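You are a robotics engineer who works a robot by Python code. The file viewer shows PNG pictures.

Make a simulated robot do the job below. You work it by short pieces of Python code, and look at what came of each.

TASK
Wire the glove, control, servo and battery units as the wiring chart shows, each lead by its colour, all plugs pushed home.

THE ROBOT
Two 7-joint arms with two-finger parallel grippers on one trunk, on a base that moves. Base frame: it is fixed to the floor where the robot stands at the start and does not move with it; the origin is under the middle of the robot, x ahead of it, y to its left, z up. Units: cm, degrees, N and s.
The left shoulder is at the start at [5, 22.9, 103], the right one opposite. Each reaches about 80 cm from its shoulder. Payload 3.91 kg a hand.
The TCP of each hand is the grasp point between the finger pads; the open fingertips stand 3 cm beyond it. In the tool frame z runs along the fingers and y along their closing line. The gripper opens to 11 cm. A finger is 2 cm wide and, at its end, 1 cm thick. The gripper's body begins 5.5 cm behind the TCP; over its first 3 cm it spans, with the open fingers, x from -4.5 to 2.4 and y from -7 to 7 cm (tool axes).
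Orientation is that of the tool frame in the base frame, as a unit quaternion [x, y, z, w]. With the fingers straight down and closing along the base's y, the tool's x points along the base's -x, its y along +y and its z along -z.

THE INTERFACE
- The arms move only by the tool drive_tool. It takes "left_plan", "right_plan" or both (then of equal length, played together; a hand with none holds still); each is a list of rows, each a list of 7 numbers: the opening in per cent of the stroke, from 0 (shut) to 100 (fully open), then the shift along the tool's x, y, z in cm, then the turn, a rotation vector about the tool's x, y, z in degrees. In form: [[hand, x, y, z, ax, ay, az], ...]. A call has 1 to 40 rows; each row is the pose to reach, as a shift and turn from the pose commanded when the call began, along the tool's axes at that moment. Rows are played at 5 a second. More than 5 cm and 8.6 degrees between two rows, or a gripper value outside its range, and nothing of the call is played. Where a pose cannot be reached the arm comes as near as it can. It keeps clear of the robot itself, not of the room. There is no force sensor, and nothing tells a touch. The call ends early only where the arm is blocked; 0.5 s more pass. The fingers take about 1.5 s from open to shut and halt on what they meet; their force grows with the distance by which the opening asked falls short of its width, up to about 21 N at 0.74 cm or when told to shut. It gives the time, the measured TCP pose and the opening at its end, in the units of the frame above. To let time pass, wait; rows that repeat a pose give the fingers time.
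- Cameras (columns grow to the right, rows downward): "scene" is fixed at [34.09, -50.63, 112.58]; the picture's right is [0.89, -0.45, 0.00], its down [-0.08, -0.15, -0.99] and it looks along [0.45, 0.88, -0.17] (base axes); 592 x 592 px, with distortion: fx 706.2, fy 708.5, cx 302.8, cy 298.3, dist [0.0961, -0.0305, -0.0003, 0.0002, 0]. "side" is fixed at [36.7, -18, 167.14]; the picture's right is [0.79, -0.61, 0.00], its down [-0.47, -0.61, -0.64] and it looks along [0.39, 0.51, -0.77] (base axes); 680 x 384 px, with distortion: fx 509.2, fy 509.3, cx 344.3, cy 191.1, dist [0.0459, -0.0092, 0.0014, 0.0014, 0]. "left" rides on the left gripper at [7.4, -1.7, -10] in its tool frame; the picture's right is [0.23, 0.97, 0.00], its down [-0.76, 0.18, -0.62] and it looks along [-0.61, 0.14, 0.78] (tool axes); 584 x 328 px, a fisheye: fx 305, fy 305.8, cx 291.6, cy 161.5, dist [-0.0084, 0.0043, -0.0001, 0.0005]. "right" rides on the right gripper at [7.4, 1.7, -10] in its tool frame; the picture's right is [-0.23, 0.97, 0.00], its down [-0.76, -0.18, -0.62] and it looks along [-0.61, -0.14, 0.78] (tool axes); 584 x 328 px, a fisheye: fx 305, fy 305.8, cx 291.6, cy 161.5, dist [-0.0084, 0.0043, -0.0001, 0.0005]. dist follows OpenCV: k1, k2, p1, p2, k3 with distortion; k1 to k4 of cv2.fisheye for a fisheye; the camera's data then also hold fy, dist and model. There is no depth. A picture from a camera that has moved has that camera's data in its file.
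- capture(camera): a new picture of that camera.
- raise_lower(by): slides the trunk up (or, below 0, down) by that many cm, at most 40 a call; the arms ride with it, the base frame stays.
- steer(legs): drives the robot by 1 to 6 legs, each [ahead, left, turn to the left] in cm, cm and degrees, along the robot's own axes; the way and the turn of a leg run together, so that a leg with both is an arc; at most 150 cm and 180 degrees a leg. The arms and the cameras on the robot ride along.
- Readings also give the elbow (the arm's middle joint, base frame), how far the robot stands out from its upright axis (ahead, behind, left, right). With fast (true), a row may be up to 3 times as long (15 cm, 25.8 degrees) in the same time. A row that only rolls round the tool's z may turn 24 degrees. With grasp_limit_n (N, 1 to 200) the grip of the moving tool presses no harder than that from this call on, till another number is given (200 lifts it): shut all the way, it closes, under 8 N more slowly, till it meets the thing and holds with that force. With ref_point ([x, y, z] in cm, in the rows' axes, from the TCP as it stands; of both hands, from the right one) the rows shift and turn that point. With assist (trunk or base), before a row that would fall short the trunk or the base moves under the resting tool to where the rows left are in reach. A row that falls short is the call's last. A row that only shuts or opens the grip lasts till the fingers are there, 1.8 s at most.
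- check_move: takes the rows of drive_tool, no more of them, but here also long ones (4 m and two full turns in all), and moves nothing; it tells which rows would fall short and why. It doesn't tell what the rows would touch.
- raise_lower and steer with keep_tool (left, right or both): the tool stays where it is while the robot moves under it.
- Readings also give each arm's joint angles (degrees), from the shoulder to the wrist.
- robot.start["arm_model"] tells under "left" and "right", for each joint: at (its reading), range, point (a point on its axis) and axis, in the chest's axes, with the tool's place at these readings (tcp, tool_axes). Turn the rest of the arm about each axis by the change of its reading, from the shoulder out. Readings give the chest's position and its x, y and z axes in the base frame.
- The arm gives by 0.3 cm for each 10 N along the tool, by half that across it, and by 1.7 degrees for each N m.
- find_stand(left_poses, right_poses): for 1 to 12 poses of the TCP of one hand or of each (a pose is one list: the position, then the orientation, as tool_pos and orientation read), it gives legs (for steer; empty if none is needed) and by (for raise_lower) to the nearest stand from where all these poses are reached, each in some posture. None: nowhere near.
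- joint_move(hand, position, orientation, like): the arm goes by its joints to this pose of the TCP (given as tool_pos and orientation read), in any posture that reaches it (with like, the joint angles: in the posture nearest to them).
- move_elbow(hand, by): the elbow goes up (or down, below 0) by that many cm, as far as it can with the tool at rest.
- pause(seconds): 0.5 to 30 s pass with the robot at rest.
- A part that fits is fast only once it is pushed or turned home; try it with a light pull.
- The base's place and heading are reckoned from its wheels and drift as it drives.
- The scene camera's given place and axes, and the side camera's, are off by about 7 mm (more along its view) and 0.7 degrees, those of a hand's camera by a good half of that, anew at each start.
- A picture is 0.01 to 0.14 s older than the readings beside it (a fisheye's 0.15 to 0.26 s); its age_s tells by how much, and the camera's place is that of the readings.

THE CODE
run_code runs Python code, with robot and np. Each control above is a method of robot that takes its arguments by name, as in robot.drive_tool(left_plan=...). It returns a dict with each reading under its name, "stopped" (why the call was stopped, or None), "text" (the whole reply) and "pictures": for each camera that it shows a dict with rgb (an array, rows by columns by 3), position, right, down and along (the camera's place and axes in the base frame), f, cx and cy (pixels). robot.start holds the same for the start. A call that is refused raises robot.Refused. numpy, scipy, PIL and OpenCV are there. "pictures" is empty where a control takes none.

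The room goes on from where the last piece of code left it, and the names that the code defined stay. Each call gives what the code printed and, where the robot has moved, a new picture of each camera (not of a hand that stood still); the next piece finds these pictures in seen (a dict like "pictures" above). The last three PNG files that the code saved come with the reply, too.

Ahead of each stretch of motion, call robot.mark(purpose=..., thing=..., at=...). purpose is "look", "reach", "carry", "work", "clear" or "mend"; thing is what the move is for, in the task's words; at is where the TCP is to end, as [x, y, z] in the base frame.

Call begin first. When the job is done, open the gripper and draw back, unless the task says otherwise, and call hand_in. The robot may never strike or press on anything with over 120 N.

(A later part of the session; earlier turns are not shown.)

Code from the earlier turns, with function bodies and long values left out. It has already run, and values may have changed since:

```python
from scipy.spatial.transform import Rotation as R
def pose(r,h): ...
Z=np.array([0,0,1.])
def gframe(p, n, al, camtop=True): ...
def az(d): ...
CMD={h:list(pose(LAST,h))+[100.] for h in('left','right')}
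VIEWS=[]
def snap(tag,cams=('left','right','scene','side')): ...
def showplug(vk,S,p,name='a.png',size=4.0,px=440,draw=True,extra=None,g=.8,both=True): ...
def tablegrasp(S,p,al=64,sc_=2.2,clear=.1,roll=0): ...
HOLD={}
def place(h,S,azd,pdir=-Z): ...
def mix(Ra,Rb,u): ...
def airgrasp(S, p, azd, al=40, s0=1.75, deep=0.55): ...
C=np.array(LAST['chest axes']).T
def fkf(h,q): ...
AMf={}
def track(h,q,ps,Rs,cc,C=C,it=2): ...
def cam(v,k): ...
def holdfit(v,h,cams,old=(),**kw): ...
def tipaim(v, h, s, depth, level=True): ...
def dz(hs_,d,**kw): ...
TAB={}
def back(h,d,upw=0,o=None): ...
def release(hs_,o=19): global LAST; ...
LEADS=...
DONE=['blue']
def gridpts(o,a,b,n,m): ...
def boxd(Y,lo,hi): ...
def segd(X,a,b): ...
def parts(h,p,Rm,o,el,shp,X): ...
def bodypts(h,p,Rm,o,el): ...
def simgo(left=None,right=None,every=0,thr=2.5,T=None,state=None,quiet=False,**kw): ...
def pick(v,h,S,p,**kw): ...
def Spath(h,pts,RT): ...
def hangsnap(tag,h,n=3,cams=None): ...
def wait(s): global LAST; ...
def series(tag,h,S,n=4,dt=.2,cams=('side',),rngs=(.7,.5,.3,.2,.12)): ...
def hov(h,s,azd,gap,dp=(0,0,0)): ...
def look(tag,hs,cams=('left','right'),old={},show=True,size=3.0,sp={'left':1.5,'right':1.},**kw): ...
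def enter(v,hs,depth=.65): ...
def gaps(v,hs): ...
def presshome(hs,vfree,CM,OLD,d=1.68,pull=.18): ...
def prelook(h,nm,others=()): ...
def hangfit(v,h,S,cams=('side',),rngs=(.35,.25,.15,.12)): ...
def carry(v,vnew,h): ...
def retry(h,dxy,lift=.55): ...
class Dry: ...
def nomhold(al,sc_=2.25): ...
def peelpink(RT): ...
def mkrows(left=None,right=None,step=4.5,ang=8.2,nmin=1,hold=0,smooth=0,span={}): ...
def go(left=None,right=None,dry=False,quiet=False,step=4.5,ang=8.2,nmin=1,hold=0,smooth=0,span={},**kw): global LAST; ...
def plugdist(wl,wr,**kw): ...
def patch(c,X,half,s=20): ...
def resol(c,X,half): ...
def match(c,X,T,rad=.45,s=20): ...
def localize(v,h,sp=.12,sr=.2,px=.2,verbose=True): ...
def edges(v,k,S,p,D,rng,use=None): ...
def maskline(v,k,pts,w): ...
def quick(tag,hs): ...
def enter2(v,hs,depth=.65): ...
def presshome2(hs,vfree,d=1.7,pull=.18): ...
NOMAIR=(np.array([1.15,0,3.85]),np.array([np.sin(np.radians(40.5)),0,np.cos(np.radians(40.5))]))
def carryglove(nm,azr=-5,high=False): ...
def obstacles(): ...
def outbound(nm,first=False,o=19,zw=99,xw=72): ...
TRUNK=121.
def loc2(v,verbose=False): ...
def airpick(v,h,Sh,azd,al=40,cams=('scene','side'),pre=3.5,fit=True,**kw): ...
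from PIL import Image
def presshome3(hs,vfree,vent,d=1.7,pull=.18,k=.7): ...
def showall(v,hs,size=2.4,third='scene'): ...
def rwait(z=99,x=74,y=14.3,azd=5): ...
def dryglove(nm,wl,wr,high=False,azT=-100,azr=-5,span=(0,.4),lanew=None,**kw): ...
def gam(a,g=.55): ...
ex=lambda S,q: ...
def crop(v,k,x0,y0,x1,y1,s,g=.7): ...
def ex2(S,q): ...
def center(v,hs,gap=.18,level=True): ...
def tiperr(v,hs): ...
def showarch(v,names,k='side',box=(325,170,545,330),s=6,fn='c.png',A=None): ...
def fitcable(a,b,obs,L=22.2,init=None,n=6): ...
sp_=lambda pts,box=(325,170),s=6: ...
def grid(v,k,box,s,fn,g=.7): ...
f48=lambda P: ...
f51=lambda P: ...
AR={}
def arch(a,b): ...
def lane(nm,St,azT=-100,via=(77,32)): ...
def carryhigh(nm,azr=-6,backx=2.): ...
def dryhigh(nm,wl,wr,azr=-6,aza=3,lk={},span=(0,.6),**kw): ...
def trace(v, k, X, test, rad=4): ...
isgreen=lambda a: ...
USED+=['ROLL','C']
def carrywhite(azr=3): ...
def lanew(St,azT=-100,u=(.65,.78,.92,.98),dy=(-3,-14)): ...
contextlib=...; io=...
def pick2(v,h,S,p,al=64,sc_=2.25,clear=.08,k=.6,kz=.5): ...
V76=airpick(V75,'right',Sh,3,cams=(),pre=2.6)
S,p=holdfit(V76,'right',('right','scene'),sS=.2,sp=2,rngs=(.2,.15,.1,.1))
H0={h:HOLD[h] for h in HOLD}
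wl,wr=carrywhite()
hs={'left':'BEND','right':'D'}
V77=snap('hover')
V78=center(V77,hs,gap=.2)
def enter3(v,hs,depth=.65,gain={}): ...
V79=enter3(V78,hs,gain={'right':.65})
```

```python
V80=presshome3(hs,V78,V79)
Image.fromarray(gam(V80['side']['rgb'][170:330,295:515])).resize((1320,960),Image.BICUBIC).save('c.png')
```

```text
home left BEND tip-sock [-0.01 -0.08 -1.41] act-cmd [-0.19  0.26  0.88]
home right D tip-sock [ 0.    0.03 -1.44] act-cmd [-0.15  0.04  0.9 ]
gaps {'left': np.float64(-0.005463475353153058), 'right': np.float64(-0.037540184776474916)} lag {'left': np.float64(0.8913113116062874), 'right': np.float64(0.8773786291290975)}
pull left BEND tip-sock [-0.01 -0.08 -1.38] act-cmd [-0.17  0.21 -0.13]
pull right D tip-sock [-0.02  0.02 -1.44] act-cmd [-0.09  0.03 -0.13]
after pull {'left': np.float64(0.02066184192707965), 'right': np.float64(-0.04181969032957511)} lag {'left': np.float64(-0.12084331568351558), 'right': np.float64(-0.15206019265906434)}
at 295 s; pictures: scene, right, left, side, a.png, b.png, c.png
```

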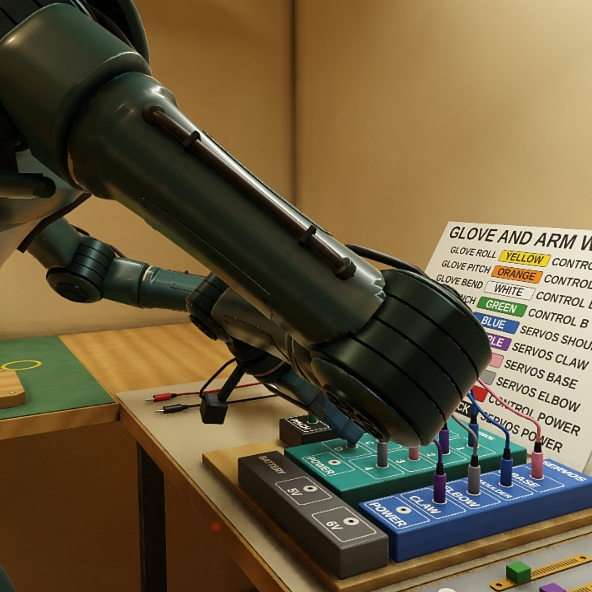

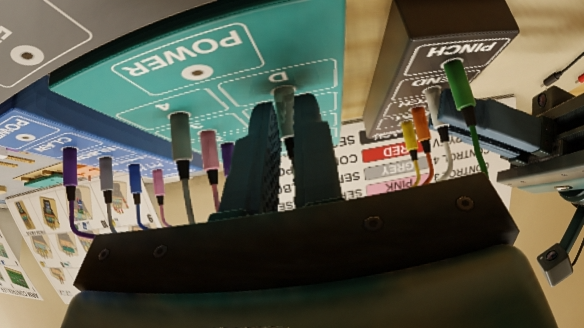

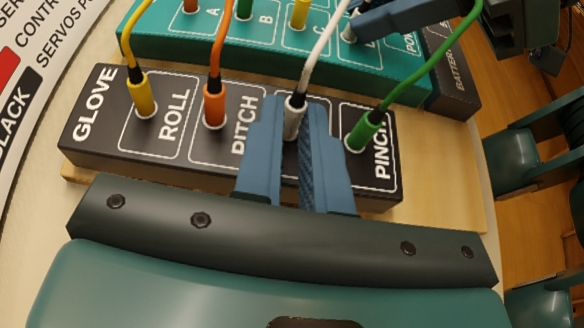

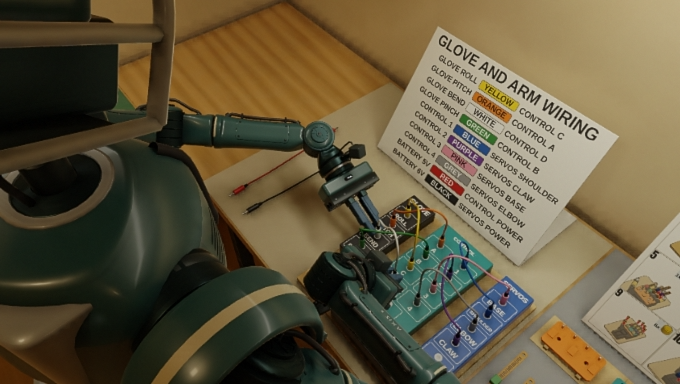

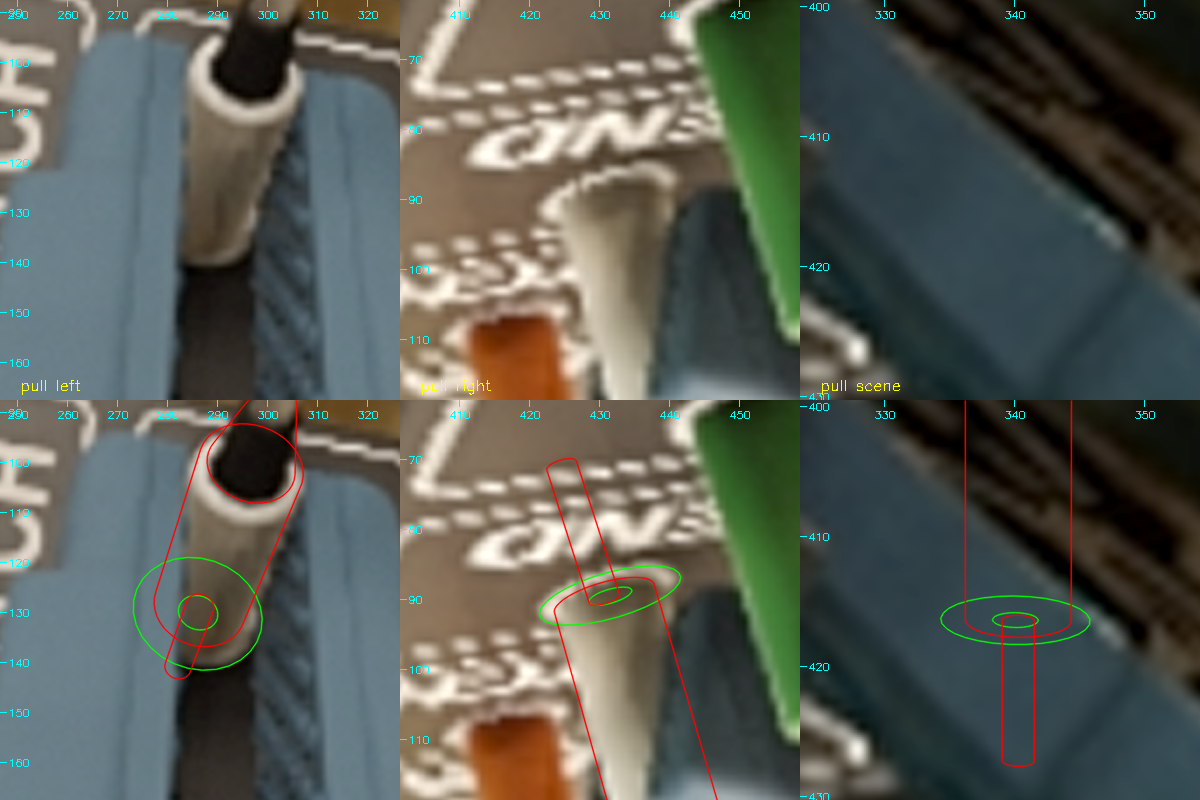

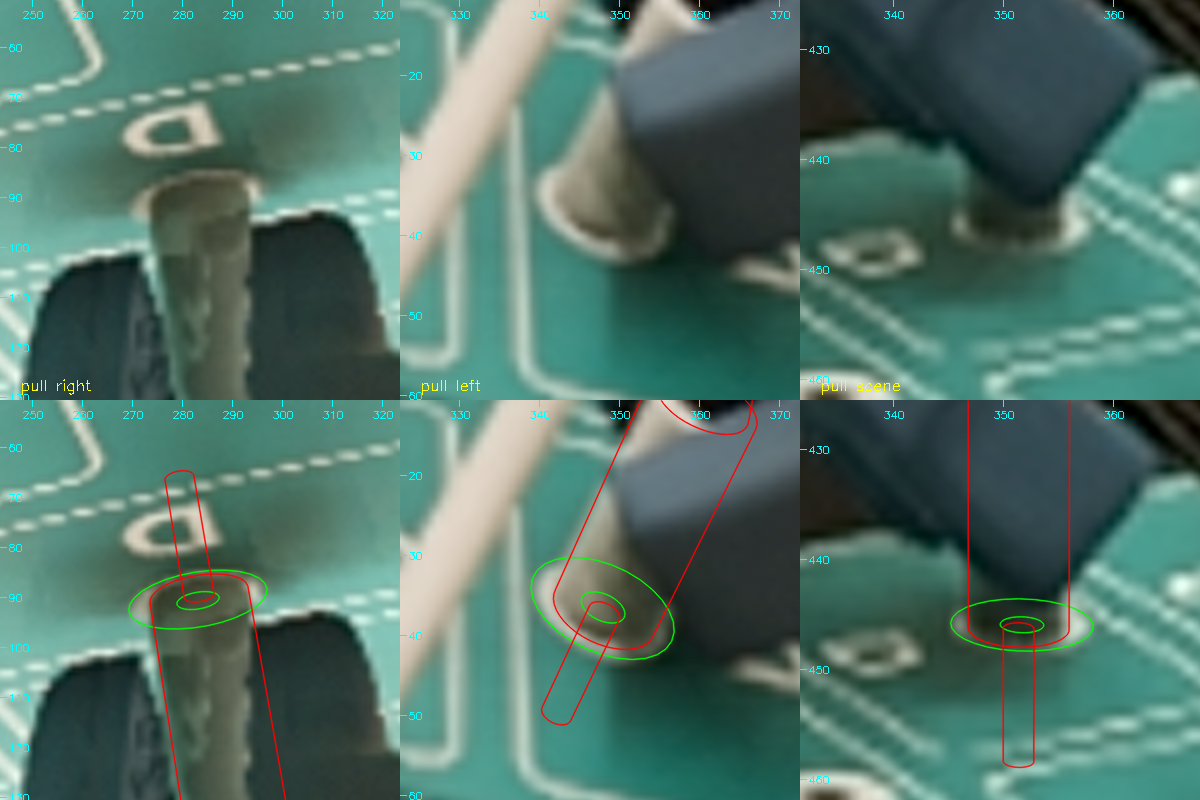

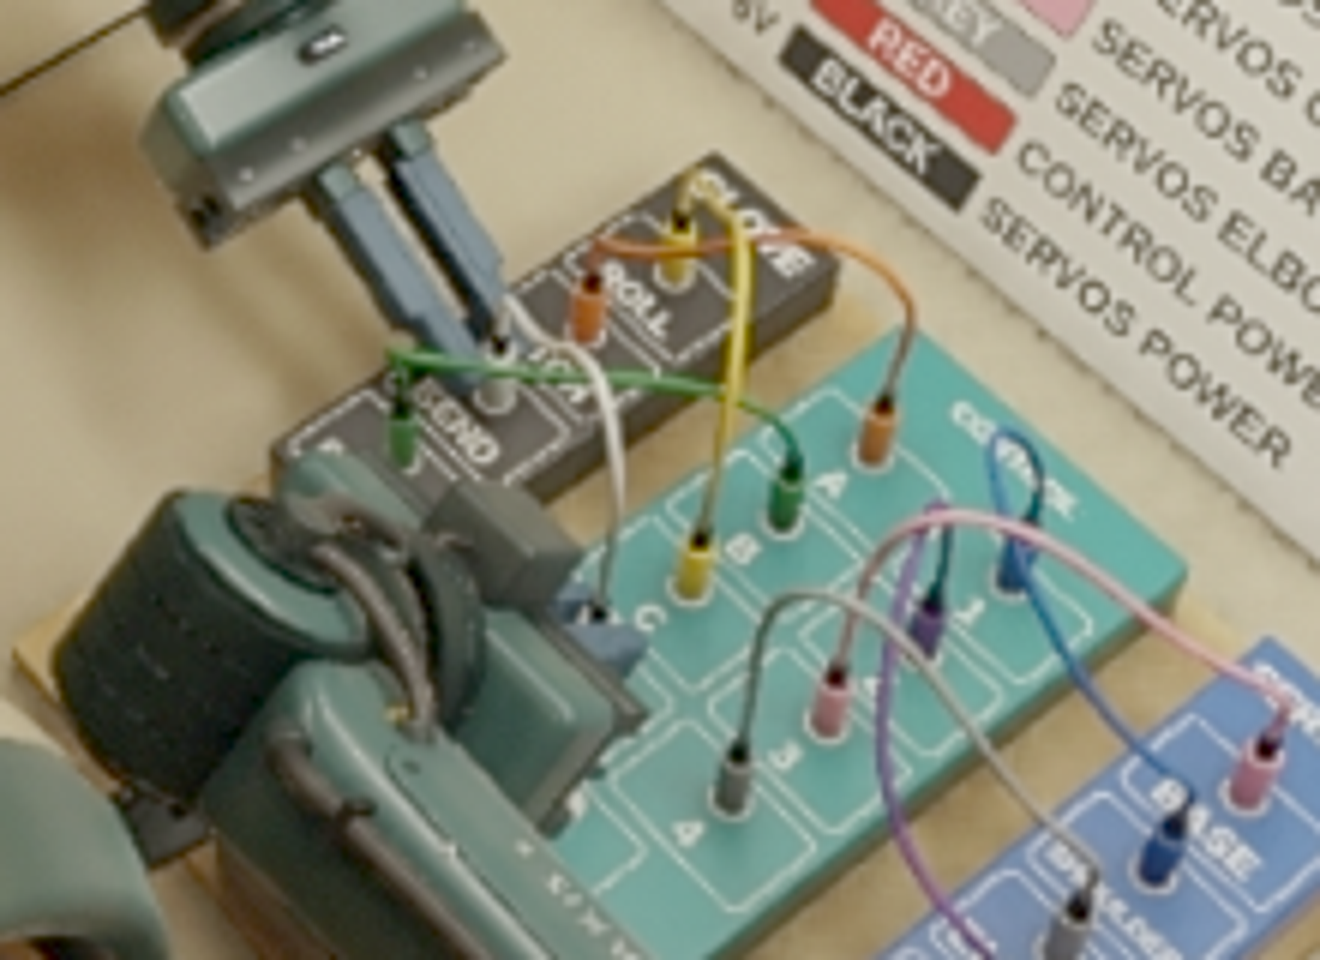

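```python
USED+=['BEND','D'];DONE.append('white')
AR['white']=fitcable('D','BEND',[(cam(V80,'side'),sp_([(608,570),(618,500),(612,430),(592,370),(555,340),(520,315)],(295,170))),(cam(V80,'left'),[(303,85),(312,60),(330,28),(345,2)])],n=6)
print(LEADS)
def laneb(nm,St,azT,via):
    S=TAB[nm][0];y=S[1];x=S[0];pT,RT=place('left',St,azT)
    return Spath('left',[((x-1,y,85),.0),((x-6,y,93.5),.15),((x-15,y+.3,98.5),.5),((x-18.5,y+.5,101.8),.68),((x-20,y-3,106.5),.8)]+[(v,u) for v,u in via]+[(St,1)],RT)
def hangoff(a): return 3.0*az(a)+1.25*az(a-90)-18.07*Z
def outblack(xw=67.5):
    pg,Rg=tablegrasp(*TAB['black'],al=64,sc_=2.25);RL0=CMD['left'][1];y=pg[1]
    wl=[back('left',2.3,.3,19),(np.array([76.5,38,96.]),mix(RL0,Rg,.1),19),(np.array([pg[0]-7,y,96.]),mix(RL0,Rg,.6),19),(pg+np.array([-1,0,2.6]),Rg,19)]
    g=lambda a:gframe(-Z,az(a),40,False)
    wr=[(CMD['right'][0]+np.array([-2.3,-.1,.4]),None,19),(np.array([67.3,7,90.5]),g(25),19),(np.array([67.3,-3,94]),g(62),28),(np.array([xw,-8.5,96.5]),g(88),36)]
    return wl,wr,pg,Rg
def dryblack(sl,sr,azl,azr,St,azT):
    with Dry() as d:
        CMD['left'][2]=19;CMD['right'][2]=19
        wl,wr,pg,Rg=outblack((np.array(St)+hangoff(azT))[0])
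        print('-- out');d.go(wl,wr,step=4.2);d.go([(pg,Rg,0)],step=1.5);HOLD['left']=nomhold(64)
        print('-- lift');d.go(laneb('black',St,azT,[((67,25,111),.95)]),smooth=4.35,step=4.)
        Sh=np.array(St)+hangoff(azT);pa,Ra=airgrasp(Sh,-Z,azr)
        print('-- air',Sh);d.go(right=[(pa-2.6*az(azr)+.1*Z,Ra,36),(pa,Ra,27)],step=2.2);HOLD['right']=NOMAIR;CMD['right'][2]=0
        pl,Rl=hov('left',sl,azl,.4);pr,Rr=hov('right',sr,azr,.4)
        a=[(pl+np.array([0,2,11]),Rl,0),(pl+2.5*Z,Rl,0),(pl,Rl,0)];b=[(pr+np.array([0,-.5,3.]),Rr,0),(pr+1.2*Z,Rr,0),(pr,Rr,0)]
        print('-- carry');plugdist(a,b,step=3.2);d.go(a,b,step=3.2)
        d.go([(pl-1.8*Z,Rl,19)],[(pr-1.8*Z,Rr,19)])
dryblack('6V','SP',-70,88,(68,2,109.5),-75)
print('=========');dryblack('SP','6V',-58,88,(66,2,109.5),-70)
```

```text
cost 5.7 len 22.0
[[72.9, 14.4, 87.6], [72.8, 14.3, 89.8], [72.8, 14.3, 92.1], [73.1, 14.9, 94.2], [73.7, 16.5, 95.6], [73.7, 18.7, 95.5], [74.1, 20.7, 94.5], [75.4, 22.1, 93.2], [76.2, 23.1, 91.4], [76.6, 23.6, 89.2]]
{'blue': ('1', 'SHOULDER'), 'purple': ('2', 'CLAW'), 'pink': ('3', 'BASE'), 'grey': ('4', 'ELBOW'), 'orange': ('A', 'PITCH'), 'green': ('B', 'PINCH'), 'yellow': ('C', 'ROLL'), 'white': ('D', 'BEND'), 'black': ('SP', '6V'), 'red': ('CP', '5V')}
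-- out
left 24 rows; margins [103.  47.  64.  55.  49.  34.  71.] maxerr 0.00 end [ 63.  36. -83.  84.  49. -61.  50.] [ 55.  65. 109.] 
     near: {'finger/units': (0.5, 0.0), 'finger/orange': (1.2, 0.0), 'finger/green': (1.6, 0.0), 'finger/white': (0.3, 0.0)}
right 24 rows; margins [106.  46.  58.   1.  35.  23.  82.] maxerr 0.01 end [ 57.  99. -80. 115. 129. -56. -86.] [ 41. -30. 123.] 
     near: {'finger/units': (0.9, 0.0), 'finger/white': (0.5, 0.0), 'finger/grey': (2.4, 5.5), 'finger/purple': (2.0, 12.5)}
     hand-hand (6.5, 0.0)
left 2 rows; margins [107.  56.  64.  60. 115.  54. 122.] maxerr 0.00 end [ 61.  33. -83.  78.  48. -58.  49.] [ 55.  64. 108.] 
     near: {'finger/table': (0.3, 2.0)}
     hand-hand (48.5, 0.0)
-- lift
left 33 rows; margins [36. 13. 18. 14. 23. 35. -1.] maxerr 2.28 end [ 133.  -10. -126.  109.  141.   20.  173.] [ 57.  42. 141.] 
     near: {'finger/table': (0.3, 0.0)}
     hand-hand (12.2, 33.0)
-- air [67.57 -1.22 91.43]
right 4 rows; margins [113.  48.  66.  23.  35.  59.  86.] maxerr 0.00 end [ 55.  94. -80. 121. 121. -48. -74.] [ 44. -30. 121.] 
     near: {}
     hand-hand (8.6, 4.0)
-- carry
plug distance [18.4, 17.4, 15.6, 13.9, 12.3, 10.6, 8.8, 7.1, 5.9, 5.4, 5.3]
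left 10 rows; margins [36. -1.  7. 30.  3. 73. -1.] maxerr 0.00 end [  91.  -24. -140.   95.  155.   41.  138.] [ 63.  36. 120.] 
     near: {'finger/units': (2.3, 10.0)}
right 10 rows; margins [115.  53.  63.  23.  42.  67.  92.] maxerr 0.00 end [ 51.  86. -84. 112. 121. -43. -80.] [ 47. -29. 119.] 
     near: {'finger/purple': (2.0, 9.5)}
     hand-hand (1.8, 8.5)
left 1 rows; margins [79. -1.  6. 49.  9. 74. 34.] maxerr 0.00 end [  87.  -24. -141.   92.  153.   41.  138.] [ 63.  36. 118.] 
     near: {'finger/units': (0.5, 1.0), 'palm/units': (1.1, 1.0)}
right 1 rows; margins [116.  61.  62.  32.  43.  72.  90.] maxerr 0.00 end [ 50.  84. -85. 110. 121. -42. -82.] [ 47. -29. 118.] 
     near: {'finger/purple': (1.4, 1.0), 'finger/units': (0.8, 1.0)}
     hand-hand (0.9, 1.0)
=========
-- out
left 24 rows; margins [103.  47.  64.  55.  49.  34.  71.] maxerr 0.00 end [ 63.  36. -83.  84.  49. -61.  50.] [ 55.  65. 109.] 
     near: {'finger/units': (0.5, 0.0), 'finger/orange': (1.2, 0.0), 'finger/green': (1.6, 0.0), 'finger/white': (0.3, 0.0)}
right 24 rows; margins [106.  45.  58.   1.  34.  23.  82.] maxerr 0.01 end [ 56. 102. -81. 118. 130. -54. -87.] [ 40. -30. 124.] 
     near: {'finger/units': (0.9, 0.0), 'finger/white': (0.5, 0.0), 'finger/grey': (2.4, 5.5), 'finger/purple': (2.0, 12.5)}
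     hand-hand (6.5, 0.0)
left 2 rows; margins [107.  56.  64.  60. 115.  54. 122.] maxerr 0.00 end [ 61.  33. -83.  78.  48. -58.  49.] [ 55.  64. 108.] 
     near: {'finger/table': (0.3, 2.0)}
     hand-hand (48.9, 0.0)
-- lift
left 34 rows; margins [27.  7. 11. 11. 10. 37. -1.] maxerr 3.50 end [ 143.  -16. -127.  115.  154.   28.  173.] [ 53.  39. 144.] 
     near: {'finger/table': (0.3, 0.0)}
     hand-hand (12.1, 34.0)
-- air [65.85 -1.25 91.43]
right 4 rows; margins [114.  45.  65.  20.  34.  61.  85.] maxerr 0.00 end [ 55.  96. -81. 124. 121. -47. -75.] [ 43. -30. 122.] 
     near: {}
     hand-hand (8.5, 4.0)
-- carry
plug distance [18.4, 17.4, 15.4, 13.6, 11.9, 10.3, 8.5, 6.9, 5.8, 5.4, 5.3]
left 10 rows; margins [27. -0.  9. 29. -1. 72. -1.] maxerr 1.49 end [  87.  -23. -138.   89.  165.   43.  133.] [ 63.  36. 118.] 
     near: {'finger/purple': (2.2, 8.5), 'finger/units': (2.3, 10.0)}
right 10 rows; margins [115.  50.  59.  19.  43.  68.  91.] maxerr 0.00 end [ 49.  93. -88. 122. 119. -37. -81.] [ 44. -30. 121.] 
     near: {}
     hand-hand (0.3, 9.5)
left 1 rows; margins [83. -1.  8. 55. -1. 72. 39.] maxerr 0.43 end [  84.  -24. -139.   86.  165.   43.  131.] [ 63.  36. 117.] 
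     near: {'finger/units': (0.5, 1.0), 'finger/purple': (1.7, 1.0), 'palm/units': (1.1, 1.0)}
right 1 rows; margins [114.  54.  58.  22.  44.  78.  89.] maxerr 0.00 end [ 48.  91. -89. 120. 120. -35. -83.] [ 45. -30. 120.] 
     near: {'finger/units': (0.7, 1.0)}
     hand-hand (-0.0, 1.0)
at 295 s; pictures: none, as the robot has not moved
```

```python
last=None
for v in VIEWS:
    r=v['r']
    if 'right_joint angles' not in r: continue
    q=(tuple(np.round(r['left_joint angles']).astype(int)),tuple(np.round(r['right_joint angles']).astype(int)))
    if last is None or np.abs(np.array(q)-np.array(last)).max()>15:
        zl=pose(r,'left')[1][:,2];zr=pose(r,'right')[1][:,2]
        print(r['time_s'],v['tag'],'L',np.round(r['left_tool_pos']),int(np.degrees(np.arctan2(zl[1],zl[0]))),[int(x) for x in q[0]],'R',np.round(r['right_tool_pos']),int(np.degrees(np.arctan2(zr[1],zr[0]))),[int(x) for x in q[1]],round(r['chest position'][2]));last=q
print(AMf['left']['rg'].tolist(),AMf['right']['rg'].tolist())
```

```text
4.5 stand L [ 55.  70. 118.] 0 [22, 120, 2, 107, 125, -105, 16] R [ 59.  32. 121.] -176 [113, 0, -61, 92, 117, -115, 104] 113
7.4 in1 L [ 74.  51. 101.] -49 [-39, 118, 33, 116, 125, -36, -30] R [75. 31. 99.] 1 [104, 11, -97, 100, 85, -85, 94] 113
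8.9 pre blue b L [ 74.  51. 101.] -49 [-39, 118, 33, 116, 125, -36, -30] R [86. 30. 86.] 1 [90, 8, -108, 81, 65, -69, 88] 113
16.4 hang blue L [ 74.  51. 101.] -49 [-39, 118, 33, 116, 125, -35, -30] R [ 77.   6. 112.] 90 [78, 74, -63, 106, 141, -66, 125] 113
26.4 left in L [71. 23. 96.] -59 [-68, 148, 76, 124, 76, -35, 45] R [ 77.   6. 112.] 90 [96, 70, -66, 99, 143, -73, 134] 104
32.0 hang2 L [ 75.  44. 101.] -64 [52, 66, -54, 113, 123, -40, -69] R [ 77.   6. 112.] 90 [80, 74, -65, 106, 142, -66, 124] 113
34.9 pre air L [73. 16. 94.] -50 [68, 11, -77, 110, 48, -72, 37] R [ 77.   6. 112.] 90 [80, 74, -65, 106, 142, -66, 125] 113
39.5 hover blue L [84. 10. 89.] -50 [67, -3, -78, 75, 52, -56, 19] R [81. -3. 89.] 89 [55, 71, -73, 80, 150, -68, 80] 113
48.1 blue done L [80. 15. 96.] -50 [71, 8, -74, 95, 55, -65, 26] R [81. -9. 95.] 89 [58, 76, -68, 76, 152, -80, 83] 113
51.5 pre purple L [78. 30. 96.] -69 [67, 34, -67, 105, 83, -65, -14] R [94.  2. 86.] -89 [85, 27, -99, 58, 76, -91, 129] 113
58.9 hp0 L [78. 30. 96.] -69 [68, 34, -68, 105, 83, -64, -13] R [ 82.  14. 111.] 90 [70, 56, -54, 98, 133, -61, 129] 113
73.2 air grip L [81. 22. 95.] -70 [70, 18, -71, 90, 78, -63, -11] R [ 82.  14. 111.] 90 [70, 56, -54, 98, 132, -61, 129] 113
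76.3 hover L [80. 10. 89.] -70 [66, 2, -77, 78, 68, -54, -6] R [73. -4. 89.] 90 [30, 82, -57, 95, 160, -64, 70] 113
87.2 pre grey L [76. 51. 97.] -69 [62, 62, -56, 101, 106, -71, -45] R [86. 34. 86.] 0 [76, 4, -89, 74, 51, -82, 82] 113
103.4 hang L [73. 30. 95.] -79 [66, 37, -68, 111, 88, -66, -20] R [ 77.  16. 111.] 100 [56, 43, -28, 104, 116, -81, 142] 113
110.5 hover L [73. 10. 89.] -79 [65, 6, -79, 93, 68, -58, -6] R [77. -4. 89.] 90 [8, 59, -8, 90, 122, -81, 96] 113
124.4 pre pink L [75. 57. 97.] -69 [59, 67, -54, 96, 111, -74, -55] R [87. 41. 86.] 2 [77, -11, -90, 52, 53, -76, 74] 113
142.1 hang L [74. 30. 95.] -80 [66, 36, -67, 108, 89, -67, -23] R [ 78.  16. 112.] 100 [56, 36, -23, 99, 111, -88, 142] 113
147.5 hover L [77. 10. 89.] -86 [66, 1, -76, 79, 80, -60, -25] R [85. -4. 89.] 90 [31, 46, -12, 68, 110, -93, 96] 113
160.0 pre orange L [87. 38. 86.] 1 [58, 21, -75, 79, 40, -70, 53] R [74. 14. 99.] 4 [52, 43, -70, 136, 22, -99, 79] 121
177.3 hang L [ 83.  23. 112.] -100 [65, 8, -43, 66, 104, -84, 120] R [74. 14. 99.] 4 [52, 43, -70, 136, 22, -99, 79] 121
180.3 air grip L [ 83.  23. 112.] -100 [65, 8, -43, 66, 104, -84, 120] R [80. 17. 94.] 0 [52, 34, -72, 118, 20, -94, 79] 121
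182.8 hover L [81. 27. 89.] -90 [40, 15, -45, 67, 98, -68, 102] R [83. 15. 89.] -4 [49, 35, -73, 109, 16, -85, 81] 121
193.7 pre green L [88. 45. 86.] 4 [58, 28, -72, 79, 42, -68, 49] R [71. 14. 99.] 4 [50, 42, -71, 140, 20, -103, 81] 121
211.4 hang L [ 79.  24. 112.] -100 [64, 17, -50, 81, 110, -77, 126] R [71. 14. 99.] 4 [50, 42, -71, 141, 21, -104, 81] 121
214.0 air grip L [ 79.  23. 112.] -100 [64, 17, -50, 81, 110, -77, 126] R [75. 18. 95.] 0 [49, 32, -74, 125, 16, -100, 83] 121
216.8 hover L [73. 26. 89.] -90 [33, 27, -53, 90, 100, -58, 109] R [79. 15. 89.] -5 [46, 36, -75, 115, 13, -90, 83] 121
233.2 clear L [73. 32. 92.] -89 [34, 34, -47, 92, 106, -64, 108] R [70. 13. 88.] 4 [38, 45, -80, 132, 4, -89, 86] 121
238.0 pre yellow L [86. 50. 86.] 1 [53, 38, -67, 85, 45, -66, 42] R [ 72.  14. 101.] 4 [53, 42, -67, 140, 30, -106, 81] 121
253.2 hang L [ 80.  20. 119.] -100 [76, 12, -54, 74, 116, -75, 130] R [ 72.  14. 101.] 4 [53, 41, -66, 140, 30, -106, 81] 121
258.5 hover L [85. 27. 88.] -90 [50, 12, -55, 52, 110, -66, 93] R [75. 14. 89.] -5 [44, 38, -77, 122, 11, -94, 89] 121
271.1 pre white L [95. 58. 85.] -2 [64, 27, -71, 46, 65, -53, 10] R [ 72.  14. 101.] 4 [55, 42, -67, 140, 31, -106, 82] 121
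285.9 hang L [ 80.  20. 120.] -100 [79, 14, -58, 76, 120, -72, 130] R [ 72.  14. 101.] 4 [55, 42, -67, 140, 31, -106, 82] 121
290.7 hover L [76. 27. 89.] -90 [44, 26, -63, 79, 111, -54, 103] R [71. 14. 89.] 3 [42, 43, -82, 132, 7, -92, 87] 121
[[-66.0, 170.0], [-23.0, 147.0], [-147.0, 147.0], [2.0, 144.0], [-164.0, 164.0], [-115.0, 115.0], [-172.0, 172.0]] [[-66.0, 170.0], [-23.0, 147.0], [-147.0, 147.0], [2.0, 144.0], [-164.0, 164.0], [-115.0, 115.0], [-172.0, 172.0]]
at 295 s; pictures: none, as the robot has not moved
```

```python
def family(h,p,Rm,q0,cc,Cm=C,n=40,st=4.):
    Q,E,EL=track(h,q0,[p]*12,[Rm]*12,cc,Cm,it=4);q=Q[-1]
    if E[-1]>.1: return []
    out=[(q,EL[-1])];rg=AMf[h]['rg']
    for sg in(1,-1):
        qq_=q.copy();prev=None;o=[]
        for i in range(n):
            pp,RR,pts,axs=fkf(h,qq_);J=np.vstack([np.cross(axs,pp-pts).T,20*axs.T]);nv=np.linalg.svd(J)[2][-1]
            nv*=np.sign(nv@prev) if prev is not None else sg*np.sign(nv[0]);prev=nv
            Q,E,EL=track(h,qq_+st*nv,[p],[Rm],cc,Cm,it=5);qq_=Q[-1]
            if E[-1]>.1 or (np.minimum(qq_-rg[:,0],rg[:,1]-qq_)<0).any():break
            o.append((qq_,EL[-1]))
        out=out+o if sg==1 else o[::-1]+out
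    return out
def showfam(h,p,Rm,q0,z,Cm=C,xy=(31.5,22.7),k=6):
    f=family(h,p,Rm,q0,np.array([*xy,z]),Cm);rg=AMf[h]['rg']
    for q,el in f[::max(1,len(f)//k)]: print('     ',q.round().astype(int),el.round(),'margin',int(np.minimum(q-rg[:,0],rg[:,1]-q).min()))
Hs=dict(HOLD);HOLD['left']=nomhold(64)
for z in(113,121):
  for a in(-80,-100):
    print('6V',z,a);showfam('left',*hov('left','6V',a,0),[44,16,-63,95,111,-40,103],z)
HOLD.update(Hs)
```

```text
6V 113 -80
      [  0 -23 -44 101  29 -71 133] [37. 33. 85.] margin 0
      [  6 -18 -48 101  32 -67 140] [39. 36. 84.] margin 5
      [ 11 -13 -52 101  35 -63 147] [42. 39. 84.] margin 10
      [ 17  -9 -57 101  38 -59 154] [44. 41. 84.] margin 14
      [ 23  -5 -62 101  40 -54 160] [47. 43. 85.] margin 11
      [ 29  -3 -68 101  41 -50 167] [50. 45. 86.] margin 4
6V 113 -100
      [ 14 -23 -39  88  48 -82 121] [44. 34. 86.] margin 0
      [ 27 -11 -53  88  63 -68 131] [49. 40. 87.] margin 11
      [ 41  -3 -69  88  77 -52 138] [55. 45. 90.] margin 19
      [ 57   0 -86  88  92 -36 140] [59. 48. 96.] margin 23
      [  70    0 -100   88  111  -22  134] [ 63.  48. 102.] margin 22
      [  79   -2 -109   88  135  -14  118] [ 64.  47. 106.] margin 20
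      [  83   -4 -114   88  159  -12   99] [ 64.  46. 109.] margin 4
6V 121 -80
      [ -5 -23 -38  91  32 -63 118] [34. 33. 93.] margin 0
      [  1 -16 -45  91  37 -58 127] [37. 36. 92.] margin 6
      [  8 -10 -52  91  40 -52 135] [40. 40. 91.] margin 12
      [ 15  -5 -60  91  43 -46 144] [43. 43. 92.] margin 17
      [ 22  -2 -68  91  45 -40 153] [46. 45. 93.] margin 18
      [ 30   1 -76  91  45 -34 163] [49. 47. 94.] margin 9
6V 121 -100
      [ 10 -23 -35  78  48 -77 107] [42. 34. 94.] margin 0
      [ 19 -13 -49  78  62 -65 116] [46. 39. 93.] margin 10
      [ 30  -6 -64  78  76 -53 121] [50. 43. 95.] margin 17
      [ 43  -2 -80  78  90 -40 124] [55. 46. 98.] margin 21
      [ 54  -1 -94  78 107 -28 120] [ 58.  47. 103.] margin 21
      [  63   -3 -105   78  127  -20  110] [ 61.  46. 106.] margin 20
      [  68   -5 -112   78  149  -16   96] [ 62.  46. 109.] margin 15
at 295 s; pictures: none, as the robot has not moved
```

```python
def outblack(pw,azw=80):
    pg,Rg=tablegrasp(*TAB['black'],al=64,sc_=2.25);RL0=CMD['left'][1];y=pg[1]
    wl=[back('left',2.3,.3,19),(np.array([77.5,37,95.]),mix(RL0,Rg,.2),19),(np.array([pg[0]-5,y-1,93.]),mix(RL0,Rg,.75),19),(pg+np.array([-1,0,2.6]),Rg,19)]
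    g=lambda a:gframe(-Z,az(a),40,False)
    wr=[(CMD['right'][0]+np.array([-2.3,-.1,.4]),None,19),(np.array([67.4,7,89.5]),g(20),19),(np.array([67.4,1,92.5]),g(55),26),(np.array(pw),g(azw),36)]
    return wl,wr,pg,Rg
def carryblack(azl=-97,azr=82):
    pl,Rl=hov('left','6V',azl,.4);pr,Rr=hov('right','SP',azr,.4)
    return [(pl+np.array([2.5,7,16]),Rl,0),(pl+np.array([.5,4,6.5]),Rl,0),(pl+np.array([0,.6,1.8]),Rl,0),(pl,Rl,0)],[(pr+np.array([-.3,0,3.]),Rr,0),(pr+1.2*Z,Rr,0),(pr,Rr,0)]
def dryblack(azl,azr,St,azT,aza=78,every=0):
    with Dry() as d:
        CMD['left'][2]=19;CMD['right'][2]=19
        Sh=np.array(St)+hangoff(azT);pa,Ra=airgrasp(Sh,-Z,aza)
        wl,wr,pg,Rg=outblack(pa-5*az(aza)+.3*Z,aza)
        print('-- out');d.go(wl,wr,step=4.2,every=every);d.go([(pg,Rg,0)],step=1.5);HOLD['left']=nomhold(64)
        print('-- lift');d.go(laneb('black',St,azT,[((67.5,26,109.5),.96)]),smooth=4.35,step=4.,every=every)
        print('-- air',Sh);d.go(right=[(pa-2.6*az(aza)+.1*Z,Ra,36),(pa,Ra,27)],step=2.2);HOLD['right']=NOMAIR;CMD['right'][2]=0
        a,b=carryblack(azl,azr)
        print('-- carry');plugdist(a,b,step=3.2);d.go(a,b,step=3.2,span={'right':(0,.6)})
        d.go([(a[-1][0]-1.8*Z,None,19)],[(b[-1][0]-1.8*Z,None,19)])
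dryblack(-97,82,(69.8,8,109.5),-103,every=4)
```

```text
-- out
left 18 rows; margins [102.  47.  62.  55.  51.  37.  72.] maxerr 0.00 end [ 64.  36. -85.  84.  50. -60.  51.] [ 55.  66. 110.] 
     near: {'finger/units': (0.5, 0.0), 'finger/orange': (1.2, 0.0), 'finger/green': (1.6, 0.0), 'finger/white': (0.3, 0.0)}
    [77. 26. 87.] [ 43.  24. -64.  75. 112. -54. 100.] [ 52.  60. 100.]
    [77. 36. 95.] [ 55.  37. -63.  85. 110. -69.  96.] [ 53.  66. 107.]
    [79. 42. 95.] [ 63.  39. -67.  85.  97. -77.  79.] [ 54.  67. 110.]
    [81. 46. 93.] [ 67.  40. -73.  87.  81. -76.  64.] [ 54.  67. 112.]
    [85. 48. 89.] [ 66.  38. -82.  87.  58. -66.  53.] [ 55.  66. 111.]
right 18 rows; margins [106.  51.  58.   2.  52.  22.  82.] maxerr 0.01 end [ 55.  96. -82. 128. 112. -38. -59.] [ 43. -30. 122.] 
     near: {'finger/units': (0.9, 0.0), 'finger/white': (0.5, 0.0), 'finger/grey': (1.9, 3.5), 'finger/purple': (1.8, 11.5)}
    [71. 14. 88.] [ 41.  42. -84. 129.   2. -90.  89.] [ 58. -16. 103.]
    [67.  9. 89.] [ 41.  62. -88. 141.   3. -74.  82.] [ 54. -24. 109.]
    [67.  4. 91.] [ 47.  83. -89. 141.  15. -42.  60.] [ 48. -29. 117.]
    [67.  1. 92.] [ 51.  93. -87. 136.  57. -25.   8.] [ 44. -30. 121.]
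    [67. -1. 95.] [ 53.  96. -83. 130. 106. -33. -49.] [ 43. -30. 122.]
     hand-hand (6.5, 0.0)
left 2 rows; margins [106.  56.  61.  60. 114.  55. 121.] maxerr 0.00 end [ 63.  33. -86.  78.  49. -57.  50.] [ 55.  64. 109.] 
     near: {'finger/table': (0.3, 2.0)}
     hand-hand (42.0, 0.0)
-- lift
left 29 rows; margins [94. 34. 61. 36. 35. 23. 35.] maxerr 0.00 end [ 76.  11. -74.  93. 116. -50. 137.] [ 63.  54. 114.] 
     near: {'finger/table': (0.3, 0.0)}
    [87. 48. 83.] [ 63.  33. -86.  78.  49. -57.  50.] [ 55.  64. 109.]
    [85. 48. 90.] [ 68.  39. -83.  90.  56. -67.  52.] [ 55.  67. 112.]
    [79. 48. 99.] [ 73.  45. -73.  96.  81. -83.  61.] [ 53.  70. 115.]
    [ 74.  49. 102.] [ 72.  51. -67.  96. 102. -89.  72.] [ 50.  72. 115.]
    [ 71.  48. 107.] [ 70.  56. -63.  96. 122. -91.  88.] [ 48.  73. 116.]
    [ 69.  37. 112.] [ 71.  49. -63. 106. 129. -76. 112.] [ 51.  71. 115.]
    [ 69.  21. 112.] [ 74.  29. -70. 105. 121. -57. 132.] [ 58.  63. 114.]
    [ 70.  11. 112.] [ 76.  12. -74.  94. 116. -51. 137.] [ 62.  55. 114.]
     hand-hand (12.5, 29.0)
-- air [67.91  5.36 91.43]
right 3 rows; margins [115.  51.  65.  14.  52.  77. 113.] maxerr 0.00 end [ 55.  88. -80. 130.  99. -38. -41.] [ 46. -30. 119.] 
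     near: {}
     hand-hand (8.8, 3.0)
-- carry
plug distance [18.4, 17.2, 15.0, 13.1, 11.3, 9.7, 8.1, 6.7, 5.8, 5.4, 5.3]
left 10 rows; margins [94. 23. 54. 43. 48. 65. 24.] maxerr 0.00 end [ 53.  -0. -93.  81.  98. -26. 130.] [ 58.  47. 102.] 
     near: {'palm/white': (2.2, 8.0), 'palm/grey': (2.3, 10.0), 'forearm/green': (1.2, 10.0), 'wrist/green': (1.7, 10.0), 'finger/units': (2.3, 10.0)}
right 10 rows; margins [115.  55.  62.  14.  45.  74.  98.] maxerr 0.00 end [ 51.  88. -85. 115. 119. -38. -74.] [ 46. -30. 119.] 
     near: {'finger/purple': (2.0, 6.0)}
     hand-hand (1.6, 9.0)
left 1 rows; margins [116.  22.  54.  63.  65.  88.  42.] maxerr 0.00 end [ 50.  -1. -92.  78.  99. -27. 125.] [ 57.  47. 101.] 
     near: {'finger/units': (0.5, 1.0), 'palm/grey': (2.0, 1.0), 'wrist/green': (1.2, 1.0), 'forearm/green': (0.6, 1.0), 'palm/units': (1.1, 1.0)}
right 1 rows; margins [116.  59.  61.  29.  45.  77.  95.] maxerr 0.00 end [ 50.  86. -86. 113. 119. -36. -77.] [ 47. -29. 118.] 
     near: {'finger/purple': (1.4, 1.0), 'finger/units': (0.8, 1.0)}
     hand-hand (0.9, 1.0)
at 295 s; pictures: none, as the robot has not moved
```

```python
def outblack2(pw,azw=80):
    pg,Rg=tablegrasp(*TAB['black'],al=64,sc_=2.25);RL0=CMD['left'][1];y=pg[1]
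    wl=[(np.array([77.5,38,96.]),mix(RL0,Rg,.1),19),(np.array([pg[0]-6,y-.5,94.]),mix(RL0,Rg,.6),19),(pg+np.array([-1,0,2.6]),Rg,19)]
    g=lambda a:gframe(-Z,az(a),40,False)
    wr=[(np.array([67.4,7,94.5]),g(22),19),(np.array([67.4,2,95]),g(55),26),(np.array(pw),g(azw),36)]
    return wl,wr,pg,Rg
def dry2(azl,azr,St,azT,aza=78,every=0,up=6.5,red=None):
    global TRUNK
    T0=TRUNK
    try:
      with Dry() as d:
        CMD['left'][2]=19;CMD['right'][2]=19
        with contextlib.redirect_stdout(io.StringIO()): d.go([back('left',2.6,.3,19)],[(CMD['right'][0]+np.array([-2.6,-.1,.4]),None,19)])
        TRUNK+=up
        for h in CMD:CMD[h][0]=CMD[h][0]+up*Z
        Sh=np.array(St)+hangoff(azT);pa,Ra=airgrasp(Sh,-Z,aza)
        wl,wr,pg,Rg=outblack2(pa-5*az(aza)+.3*Z,aza)
        print('-- out');d.go(wl,wr,step=4.2,every=every);d.go([(pg,Rg,0)],step=1.5);HOLD['left']=nomhold(64)
        print('-- lift');d.go(laneb('black',St,azT,[((67.5,26,109.5),.96)]),smooth=4.35,step=4.,every=every)
        print('-- air',Sh);d.go(right=[(pa-2.6*az(aza)+.1*Z,Ra,36),(pa,Ra,27)],step=2.2);HOLD['right']=NOMAIR;CMD['right'][2]=0
        a,b=carryblack(azl,azr)
        print('-- carry');plugdist(a,b,step=3.2);d.go(a,b,step=3.2,span={'right':(0,.6)})
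        d.go([(a[-1][0]-1.8*Z,None,16)],[(b[-1][0]-1.8*Z,None,16)])
        if red: red(d)
    finally: TRUNK=T0
def redcycle(d,azl=-50,azr=8,St=(66.5,15,110.5),azT=-85,aza=20,every=0):
    DONE.append('black')
    try:
        pg,Rg=tablegrasp(*TAB['red'],al=64,sc_=2.25);RL0=CMD['left'][1];y=pg[1];g=lambda a,al=40:gframe(-Z,az(a),al,False)
        Sh=np.array(St)+hangoff(azT);pa,Ra=airgrasp(Sh,-Z,aza)
        wl=[back('left',2.6,.5,17),(np.array([63.5,9,96.]),RL0,19),(np.array([65,27,103.]),mix(RL0,Rg,.15),19),(np.array([pg[0]-9,y-3,98.]),mix(RL0,Rg,.6),19),(pg+np.array([-1,0,2.6]),Rg,19)]
        p0=CMD['right'][0]
        wr=[(p0+np.array([-.4,-3,.5]),None,19),(np.array([66,-7,96]),g(70),19),(np.array([62.5,-2,104]),g(45),19),(np.array([60.5,7,102]),g(25),28),(pa-4.5*az(aza)+1*Z,Ra,36)]
        print('== red out');d.go(wl,wr,step=4.2,every=every);d.go([(pg,Rg,0)],step=1.5);HOLD['left']=nomhold(64)
        print('-- lift');d.go(laneb('red',St,azT,[((67.5,32,110.5),.96)]),smooth=4.35,step=4.,every=every)
        print('-- air',Sh);d.go(right=[(pa-2.6*az(aza)+.1*Z,Ra,36),(pa,Ra,27)],step=2.2);HOLD['right']=NOMAIR;CMD['right'][2]=0
        pl,Rl=hov('left','CP',azl,.4);pr,Rr=hov('right','5V',azr,.4)
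        a=[(pl+np.array([0,2,14]),Rl,0),(pl+2.5*Z,Rl,0),(pl,Rl,0)];b=[(pr+np.array([0,.5,3.]),Rr,0),(pr+1.2*Z,Rr,0),(pr,Rr,0)]
        print('-- carry');plugdist(a,b,step=3.2);d.go(a,b,step=3.2,span={'right':(0,.6)},every=every)
        d.go([(pl-1.8*Z,None,16)],[(pr-1.8*Z,None,16)])
    finally: DONE.remove('black')
dry2(-94,82,(69.8,8,109.5),-103,red=redcycle)
```

```text
-- out
left 21 rows; margins [109.  51.  61.  64.  49.  40.  72.] maxerr 0.00 end [ 59.  32. -86.  75.  46. -53.  51.] [ 55.  64. 113.] 
     near: {}
right 21 rows; margins [105.  57.  50.   4.  54.  21.  82.] maxerr 0.01 end [ 58.  90. -96. 122. 110. -30. -64.] [ 45. -30. 126.] 
     near: {'finger/white': (2.0, 0.0), 'finger/grey': (2.2, 2.5)}
     hand-hand (9.7, 0.0)
left 2 rows; margins [111.  51.  60.  65. 118.  62. 121.] maxerr 0.00 end [ 57.  28. -87.  67.  46. -49.  48.] [ 55.  62. 112.] 
     near: {'finger/table': (0.3, 2.0)}
     hand-hand (42.0, 0.0)
-- lift
left 29 rows; margins [103.  34.  60.  37.  39.  29.  40.] maxerr 0.00 end [ 67.  11. -75.  91. 110. -50. 132.] [ 61.  54. 116.] 
     near: {'finger/table': (0.3, 0.0)}
     hand-hand (12.5, 29.0)
-- air [67.91  5.36 91.43]
right 3 rows; margins [111.  57.  51.  20.  54.  85. 108.] maxerr 0.00 end [ 59.  82. -96. 124.  95. -28. -45.] [ 49. -29. 124.] 
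     near: {}
     hand-hand (8.8, 3.0)
-- carry
plug distance [18.4, 17.2, 15.0, 13.1, 11.4, 9.7, 8.1, 6.7, 5.8, 5.4, 5.3]
left 10 rows; margins [103.  21.  56.  45.  54.  65.  26.] maxerr 0.00 end [ 42.  -2. -89.  71.  97. -26. 118.] [ 54.  46. 104.] 
     near: {'forearm/green': (2.1, 10.0), 'finger/units': (2.3, 10.0)}
right 10 rows; margins [111.  61.  50.  20.  40.  82.  87.] maxerr 0.00 end [ 53.  81. -97. 107. 124. -31. -85.] [ 49. -29. 123.] 
     near: {'finger/purple': (2.0, 6.0)}
     hand-hand (1.6, 9.0)
left 1 rows; margins [105.  20.  58.  65.  64.  88.  54.] maxerr 0.00 end [ 39.  -3. -88.  67. 100. -27. 111.] [ 53.  45. 104.] 
     near: {'finger/units': (0.5, 1.0), 'forearm/green': (1.6, 1.0), 'palm/units': (1.1, 1.0), 'wrist/green': (2.1, 1.0), 'palm/grey': (2.5, 1.0)}
right 1 rows; margins [117.  66.  50.  37.  37.  84.  84.] maxerr 0.00 end [ 51.  79. -97. 104. 127. -29. -88.] [ 49. -28. 122.] 
     near: {'finger/purple': (1.6, 1.0), 'finger/units': (0.8, 1.0)}
     hand-hand (1.2, 1.0)
== red out
left 27 rows; margins [98. 20. 51. 29. 56. 44. 32.] maxerr 0.00 end [ 65.  38. -96.  72.  55. -45.  50.] [ 54.  67. 117.] 
     near: {'finger/units': (0.5, 0.0), 'palm/units': (1.1, 0.0), 'palm/grey': (2.5, 0.5), 'wrist/green': (1.7, 1.0), 'forearm/green': (1.2, 1.0), 'finger/black': (0.4, 0.0), 'palm/white': (2.3, 1.0)}
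right 27 rows; margins [96. 34. 50. -1. 32. 35. 77.] maxerr 7.09 end [ 30.  58. -91. 145. -13. -80.  82.] [ 52. -23. 112.] 
     near: {'finger/units': (0.8, 0.5), 'finger/purple': (1.5, 0.5), 'finger/black': (0.4, 0.5), 'palm/black': (1.8, 0.0)}
     hand-hand (1.2, 0.0)
left 2 rows; margins [105.  57.  50.  62. 108.  70. 122.] maxerr 0.00 end [ 63.  34. -97.  64.  56. -41.  47.] [ 55.  65. 115.] 
     near: {'finger/table': (0.2, 2.0)}
     hand-hand (35.9, 0.0)
-- lift
left 31 rows; margins [82. 54. 47. 21. 30. 39.  1.] maxerr 0.00 end [  88.   31. -100.  120.   91.  -18.  171.] [ 59.  64. 126.] 
     near: {'finger/table': (0.2, 0.0)}
     hand-hand (9.3, 31.0)
-- air [65.52 11.9  92.43]
right 3 rows; margins [ 55.  68.  99.  -1. 150.  37. 117.] maxerr 3.40 end [ -5.  45. -44. 145.  -2. -78.  50.] [ 42. -20. 105.] 
     near: {}
     hand-hand (6.5, 3.0)
-- carry
plug distance [18.4, 18.2, 17.6, 16.9, 16.1, 15.2, 14.2, 13.2, 12.0, 10.2, 8.6, 7.4, 7.0, 7.0]
left 13 rows; margins [48.  6. -1. 19. -1. 54.  1.] maxerr 0.88 end [  81.  -12. -148.   98.  156.   58.  137.] [ 64.  43. 121.] 
     near: {'palm/green': (2.2, 12.0), 'finger/units': (2.3, 13.0)}
right 13 rows; margins [ 47.  68. 103.  -1. 146.  37. 107.] maxerr 0.30 end [-19.  48. -41. 137. -18. -68.  65.] [ 37. -22. 107.] 
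     near: {}
     hand-hand (1.3, 11.5)
left 1 rows; margins [89. 11. -1. 46.  8. 57. 35.] maxerr 0.00 end [  77.  -11. -148.   95.  153.   57.  136.] [ 63.  43. 119.] 
     near: {'finger/units': (0.5, 1.0), 'palm/green': (2.5, 0.0), 'palm/units': (1.2, 1.0)}
right 1 rows; margins [ 47.  70. 105.   7. 145.  47. 106.] maxerr 0.00 end [-19.  47. -42. 133. -19. -65.  66.] [ 37. -22. 106.] 
     near: {'finger/units': (0.7, 1.0)}
     hand-hand (2.4, 0.0)
at 295 s; pictures: none, as the robot has not moved
```

```python
Hs=dict(HOLD);HOLD['left']=nomhold(64);HOLD['right']=NOMAIR
def Cz(a): return R.from_rotvec([0,0,np.radians(a)]).as_matrix()
for xy,hd in (((24,4),7.7),((24,4),20),((22,-2),7.7)):
    print('base',xy,hd)
    print('  left CP');showfam('left',*hov('left','CP',-53,0),[40,20,-60,95,70,-50,130],121,Cz(hd),xy,k=5)
    print('  right 5V');showfam('right',*hov('right','5V',8,0),[41,44,-82,125,6,-80,88],121,Cz(hd),xy,k=4)
HOLD.update(Hs)
print(robot.start['text'])
```

```text
base (24, 4) 7.7
  left CP
      [  0 -21   8 107  40 -82 108] [29. 17. 92.] margin 2
      [ -1  -5  -4 107  49 -70 120] [28. 25. 90.] margin 18
      [  2  11 -17 107  56 -57 131] [28. 33. 91.] margin 34
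      [  9  25 -32 107  60 -43 142] [30. 40. 93.] margin 29
      [ 19  36 -48 107  61 -31 154] [33. 46. 97.] margin 17
      [ 31  42 -64 107  57 -20 168] [ 36.  49. 101.] margin 3
  right 5V
      [-17 -22 -30 120 -39 -73  13] [24. -6. 93.] margin 0
      [ 11   9 -54 120 -19 -95  50] [ 39. -20.  91.] margin 20
      [ 46  22 -86 120   7 -98  88] [ 54. -25. 101.] margin 16
      [  83   13 -121  120   30  -86  123] [ 63. -19. 116.] margin 23
      [ 113  -16 -147  120   43  -60  159] [ 58.  -5. 131.] margin 0
base (24, 4) 20
  left CP
      [  4 -21  -3  96  39 -79 108] [29. 18. 92.] margin 1
      [  8  -4 -19  96  51 -67 121] [28. 26. 91.] margin 18
      [ 15  11 -35  96  61 -52 133] [28. 35. 92.] margin 34
      [ 27  23 -54  96  68 -37 143] [31. 42. 96.] margin 28
      [ 42  29 -75  96  72 -22 154] [ 34.  46. 101.] margin 18
      [ 57  30 -93  96  68 -10 170] [ 38.  48. 106.] margin 2
  right 5V
      [-21 -22 -23 128 -40 -73  15] [24. -7. 94.] margin 1
      [  2  14 -45 128 -23 -97  52] [ 41. -21.  91.] margin 15
      [  36   32  -78  128    1 -104   89] [ 57. -24.  99.] margin 11
      [  74   28 -115  128   23  -97  123] [ 66. -19. 112.] margin 15
      [ 105    2 -145  128   39  -75  158] [ 65.  -5. 127.] margin 1
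base (22, -2) 7.7
  left CP
      [  9 -22  23 102  40 -91 101] [32. 11. 93.] margin 1
      [  4   8  -5 102  61 -67 121] [28. 26. 91.] margin 31
      [ 15  36 -35 102  78 -38 135] [30. 40. 97.] margin 37
      [ 40  50 -72 102  93 -14 139] [ 35.  46. 105.] margin 32
      [ 58  51 -95 102 127  -3 114] [ 38.  46. 110.] margin 37
  right 5V
      [ -5 -21 -36 108 -40 -78  25] [ 27. -12.  93.] margin 1
      [ 20   2 -59 108 -16 -95  56] [ 42. -22.  92.] margin 19
      [ 50  11 -87 108  11 -97  88] [ 54. -25. 101.] margin 18
      [  82    5 -117  108   34  -84  119] [ 60. -21. 116.] margin 27
      [ 109  -18 -141  108   51  -59  146] [ 56. -10. 129.] margin 4
time_s: 0.0
left_tool_pos: [29.11, 43.28, 107.87]
left_orientation: [0.001, 1.0, 0.0, 0.0]
left_opening: 11.01
left_joint angles: [22.0, 119.9, 2.2, 106.7, 125.3, -104.8, 16.1]
left_elbow: [1.22, 49.6, 117.96]
right_tool_pos: [28.35, 5.22, 110.48]
right_orientation: [0.0, 1.0, 0.0, -0.001]
right_opening: 11.01
right_joint angles: [112.9, 0.0, -61.4, 92.3, 116.6, -115.2, 104.2]
right_elbow: [33.38, -21.24, 115.91]
trunk travel left (down, up): [-25.0, 25.3]
robot x, y, heading: [0.06, -0.26, 0.2]
stands out: [39.6, 29.5, 56.6, 29.5]
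chest position: [-0.05, -0.09, 102.94]
chest axes: [[1.0, 0.0, 0.0], [0.0, 1.0, 0.0], [0.0, 0.0, 1.0]]
at 295 s; pictures: none, as the robot has not moved
```

```python
def outblack(pw,azw=80):
    pg,Rg=tablegrasp(*TAB['black'],al=64,sc_=2.25);RL0=CMD['left'][1];y=pg[1]
    wl=[back('left',2.3,.3,19),(np.array([76.5,38,95.]),mix(RL0,Rg,.05),19),(np.array([pg[0]-6,y+.5,96.]),mix(RL0,Rg,.5),19),(pg+np.array([-1,0,2.6]),Rg,19)]
    g=lambda a,al=40:gframe(-Z,az(a),al,False)
    wr=[(CMD['right'][0]+np.array([-2.3,-.1,.5]),None,19),(np.array([67.8,7.5,89.]),g(16,31),19),(np.array([67.8,1.5,90.5]),g(50,31),22),(np.array(pw),g(azw),36)]
    return wl,wr,pg,Rg
dryblack(-94,82,(69.6,8,109.5),-103)
```

```text
-- out
left 24 rows; margins [103.  47.  64.  58.  47.  32.  71.] maxerr 0.00 end [ 63.  36. -83.  84.  49. -61.  50.] [ 55.  65. 109.] 
     near: {'finger/units': (0.5, 0.0), 'finger/orange': (1.2, 0.0), 'finger/green': (1.6, 0.0), 'finger/white': (0.3, 0.0)}
right 24 rows; margins [106.  50.  61.   4.  52.  22.  83.] maxerr 0.00 end [ 56.  97. -83. 129. 112. -38. -59.] [ 42. -30. 122.] 
     near: {'finger/units': (0.9, 0.0), 'finger/white': (0.5, 0.0), 'finger/grey': (1.7, 4.5), 'finger/purple': (1.9, 18.5)}
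     hand-hand (6.5, 0.0)
left 2 rows; margins [107.  56.  63.  60. 115.  54. 122.] maxerr 0.00 end [ 61.  33. -84.  78.  48. -58.  49.] [ 55.  64. 108.] 
     near: {'finger/table': (0.3, 2.0)}
     hand-hand (42.1, 0.0)
-- lift
left 29 rows; margins [96. 34. 63. 36. 36. 22. 34.] maxerr 0.00 end [ 74.  11. -72.  93. 113. -52. 138.] [ 62.  54. 113.] 
     near: {'finger/table': (0.3, 0.0)}
     hand-hand (12.5, 29.0)
-- air [67.71  5.36 91.43]
right 3 rows; margins [114.  50.  64.  13.  52.  77. 113.] maxerr 0.00 end [ 56.  88. -82. 131.  98. -38. -41.] [ 46. -30. 120.] 
     near: {}
     hand-hand (8.8, 3.0)
-- carry
plug distance [18.4, 17.2, 15.0, 13.0, 11.3, 9.6, 8.1, 6.7, 5.8, 5.4, 5.3]
left 10 rows; margins [96. 24. 52. 40. 51. 63. 16.] maxerr 0.00 end [ 53.   1. -94.  83.  90. -23. 139.] [ 58.  48. 102.] 
     near: {'forearm/green': (2.0, 10.0), 'finger/units': (2.3, 10.0)}
right 10 rows; margins [114.  55.  61.  13.  45.  74.  98.] maxerr 0.00 end [ 52.  88. -86. 115. 119. -38. -74.] [ 46. -30. 119.] 
     near: {'finger/purple': (2.0, 6.0)}
     hand-hand (1.6, 9.0)
left 1 rows; margins [116.  23.  53.  61.  71.  92.  33.] maxerr 0.00 end [ 50.   0. -94.  80.  93. -23. 133.] [ 57.  47. 101.] 
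     near: {'finger/units': (0.5, 1.0), 'forearm/green': (1.5, 1.0), 'palm/units': (1.1, 1.0), 'wrist/green': (2.1, 1.0), 'palm/grey': (2.5, 1.0)}
right 1 rows; margins [117.  59.  59.  29.  44.  77.  95.] maxerr 0.00 end [ 51.  86. -88. 113. 120. -36. -77.] [ 47. -29. 119.] 
     near: {'finger/purple': (1.4, 1.0), 'finger/units': (0.8, 1.0)}
     hand-hand (0.9, 1.0)
at 295 s; pictures: none, as the robot has not moved
```

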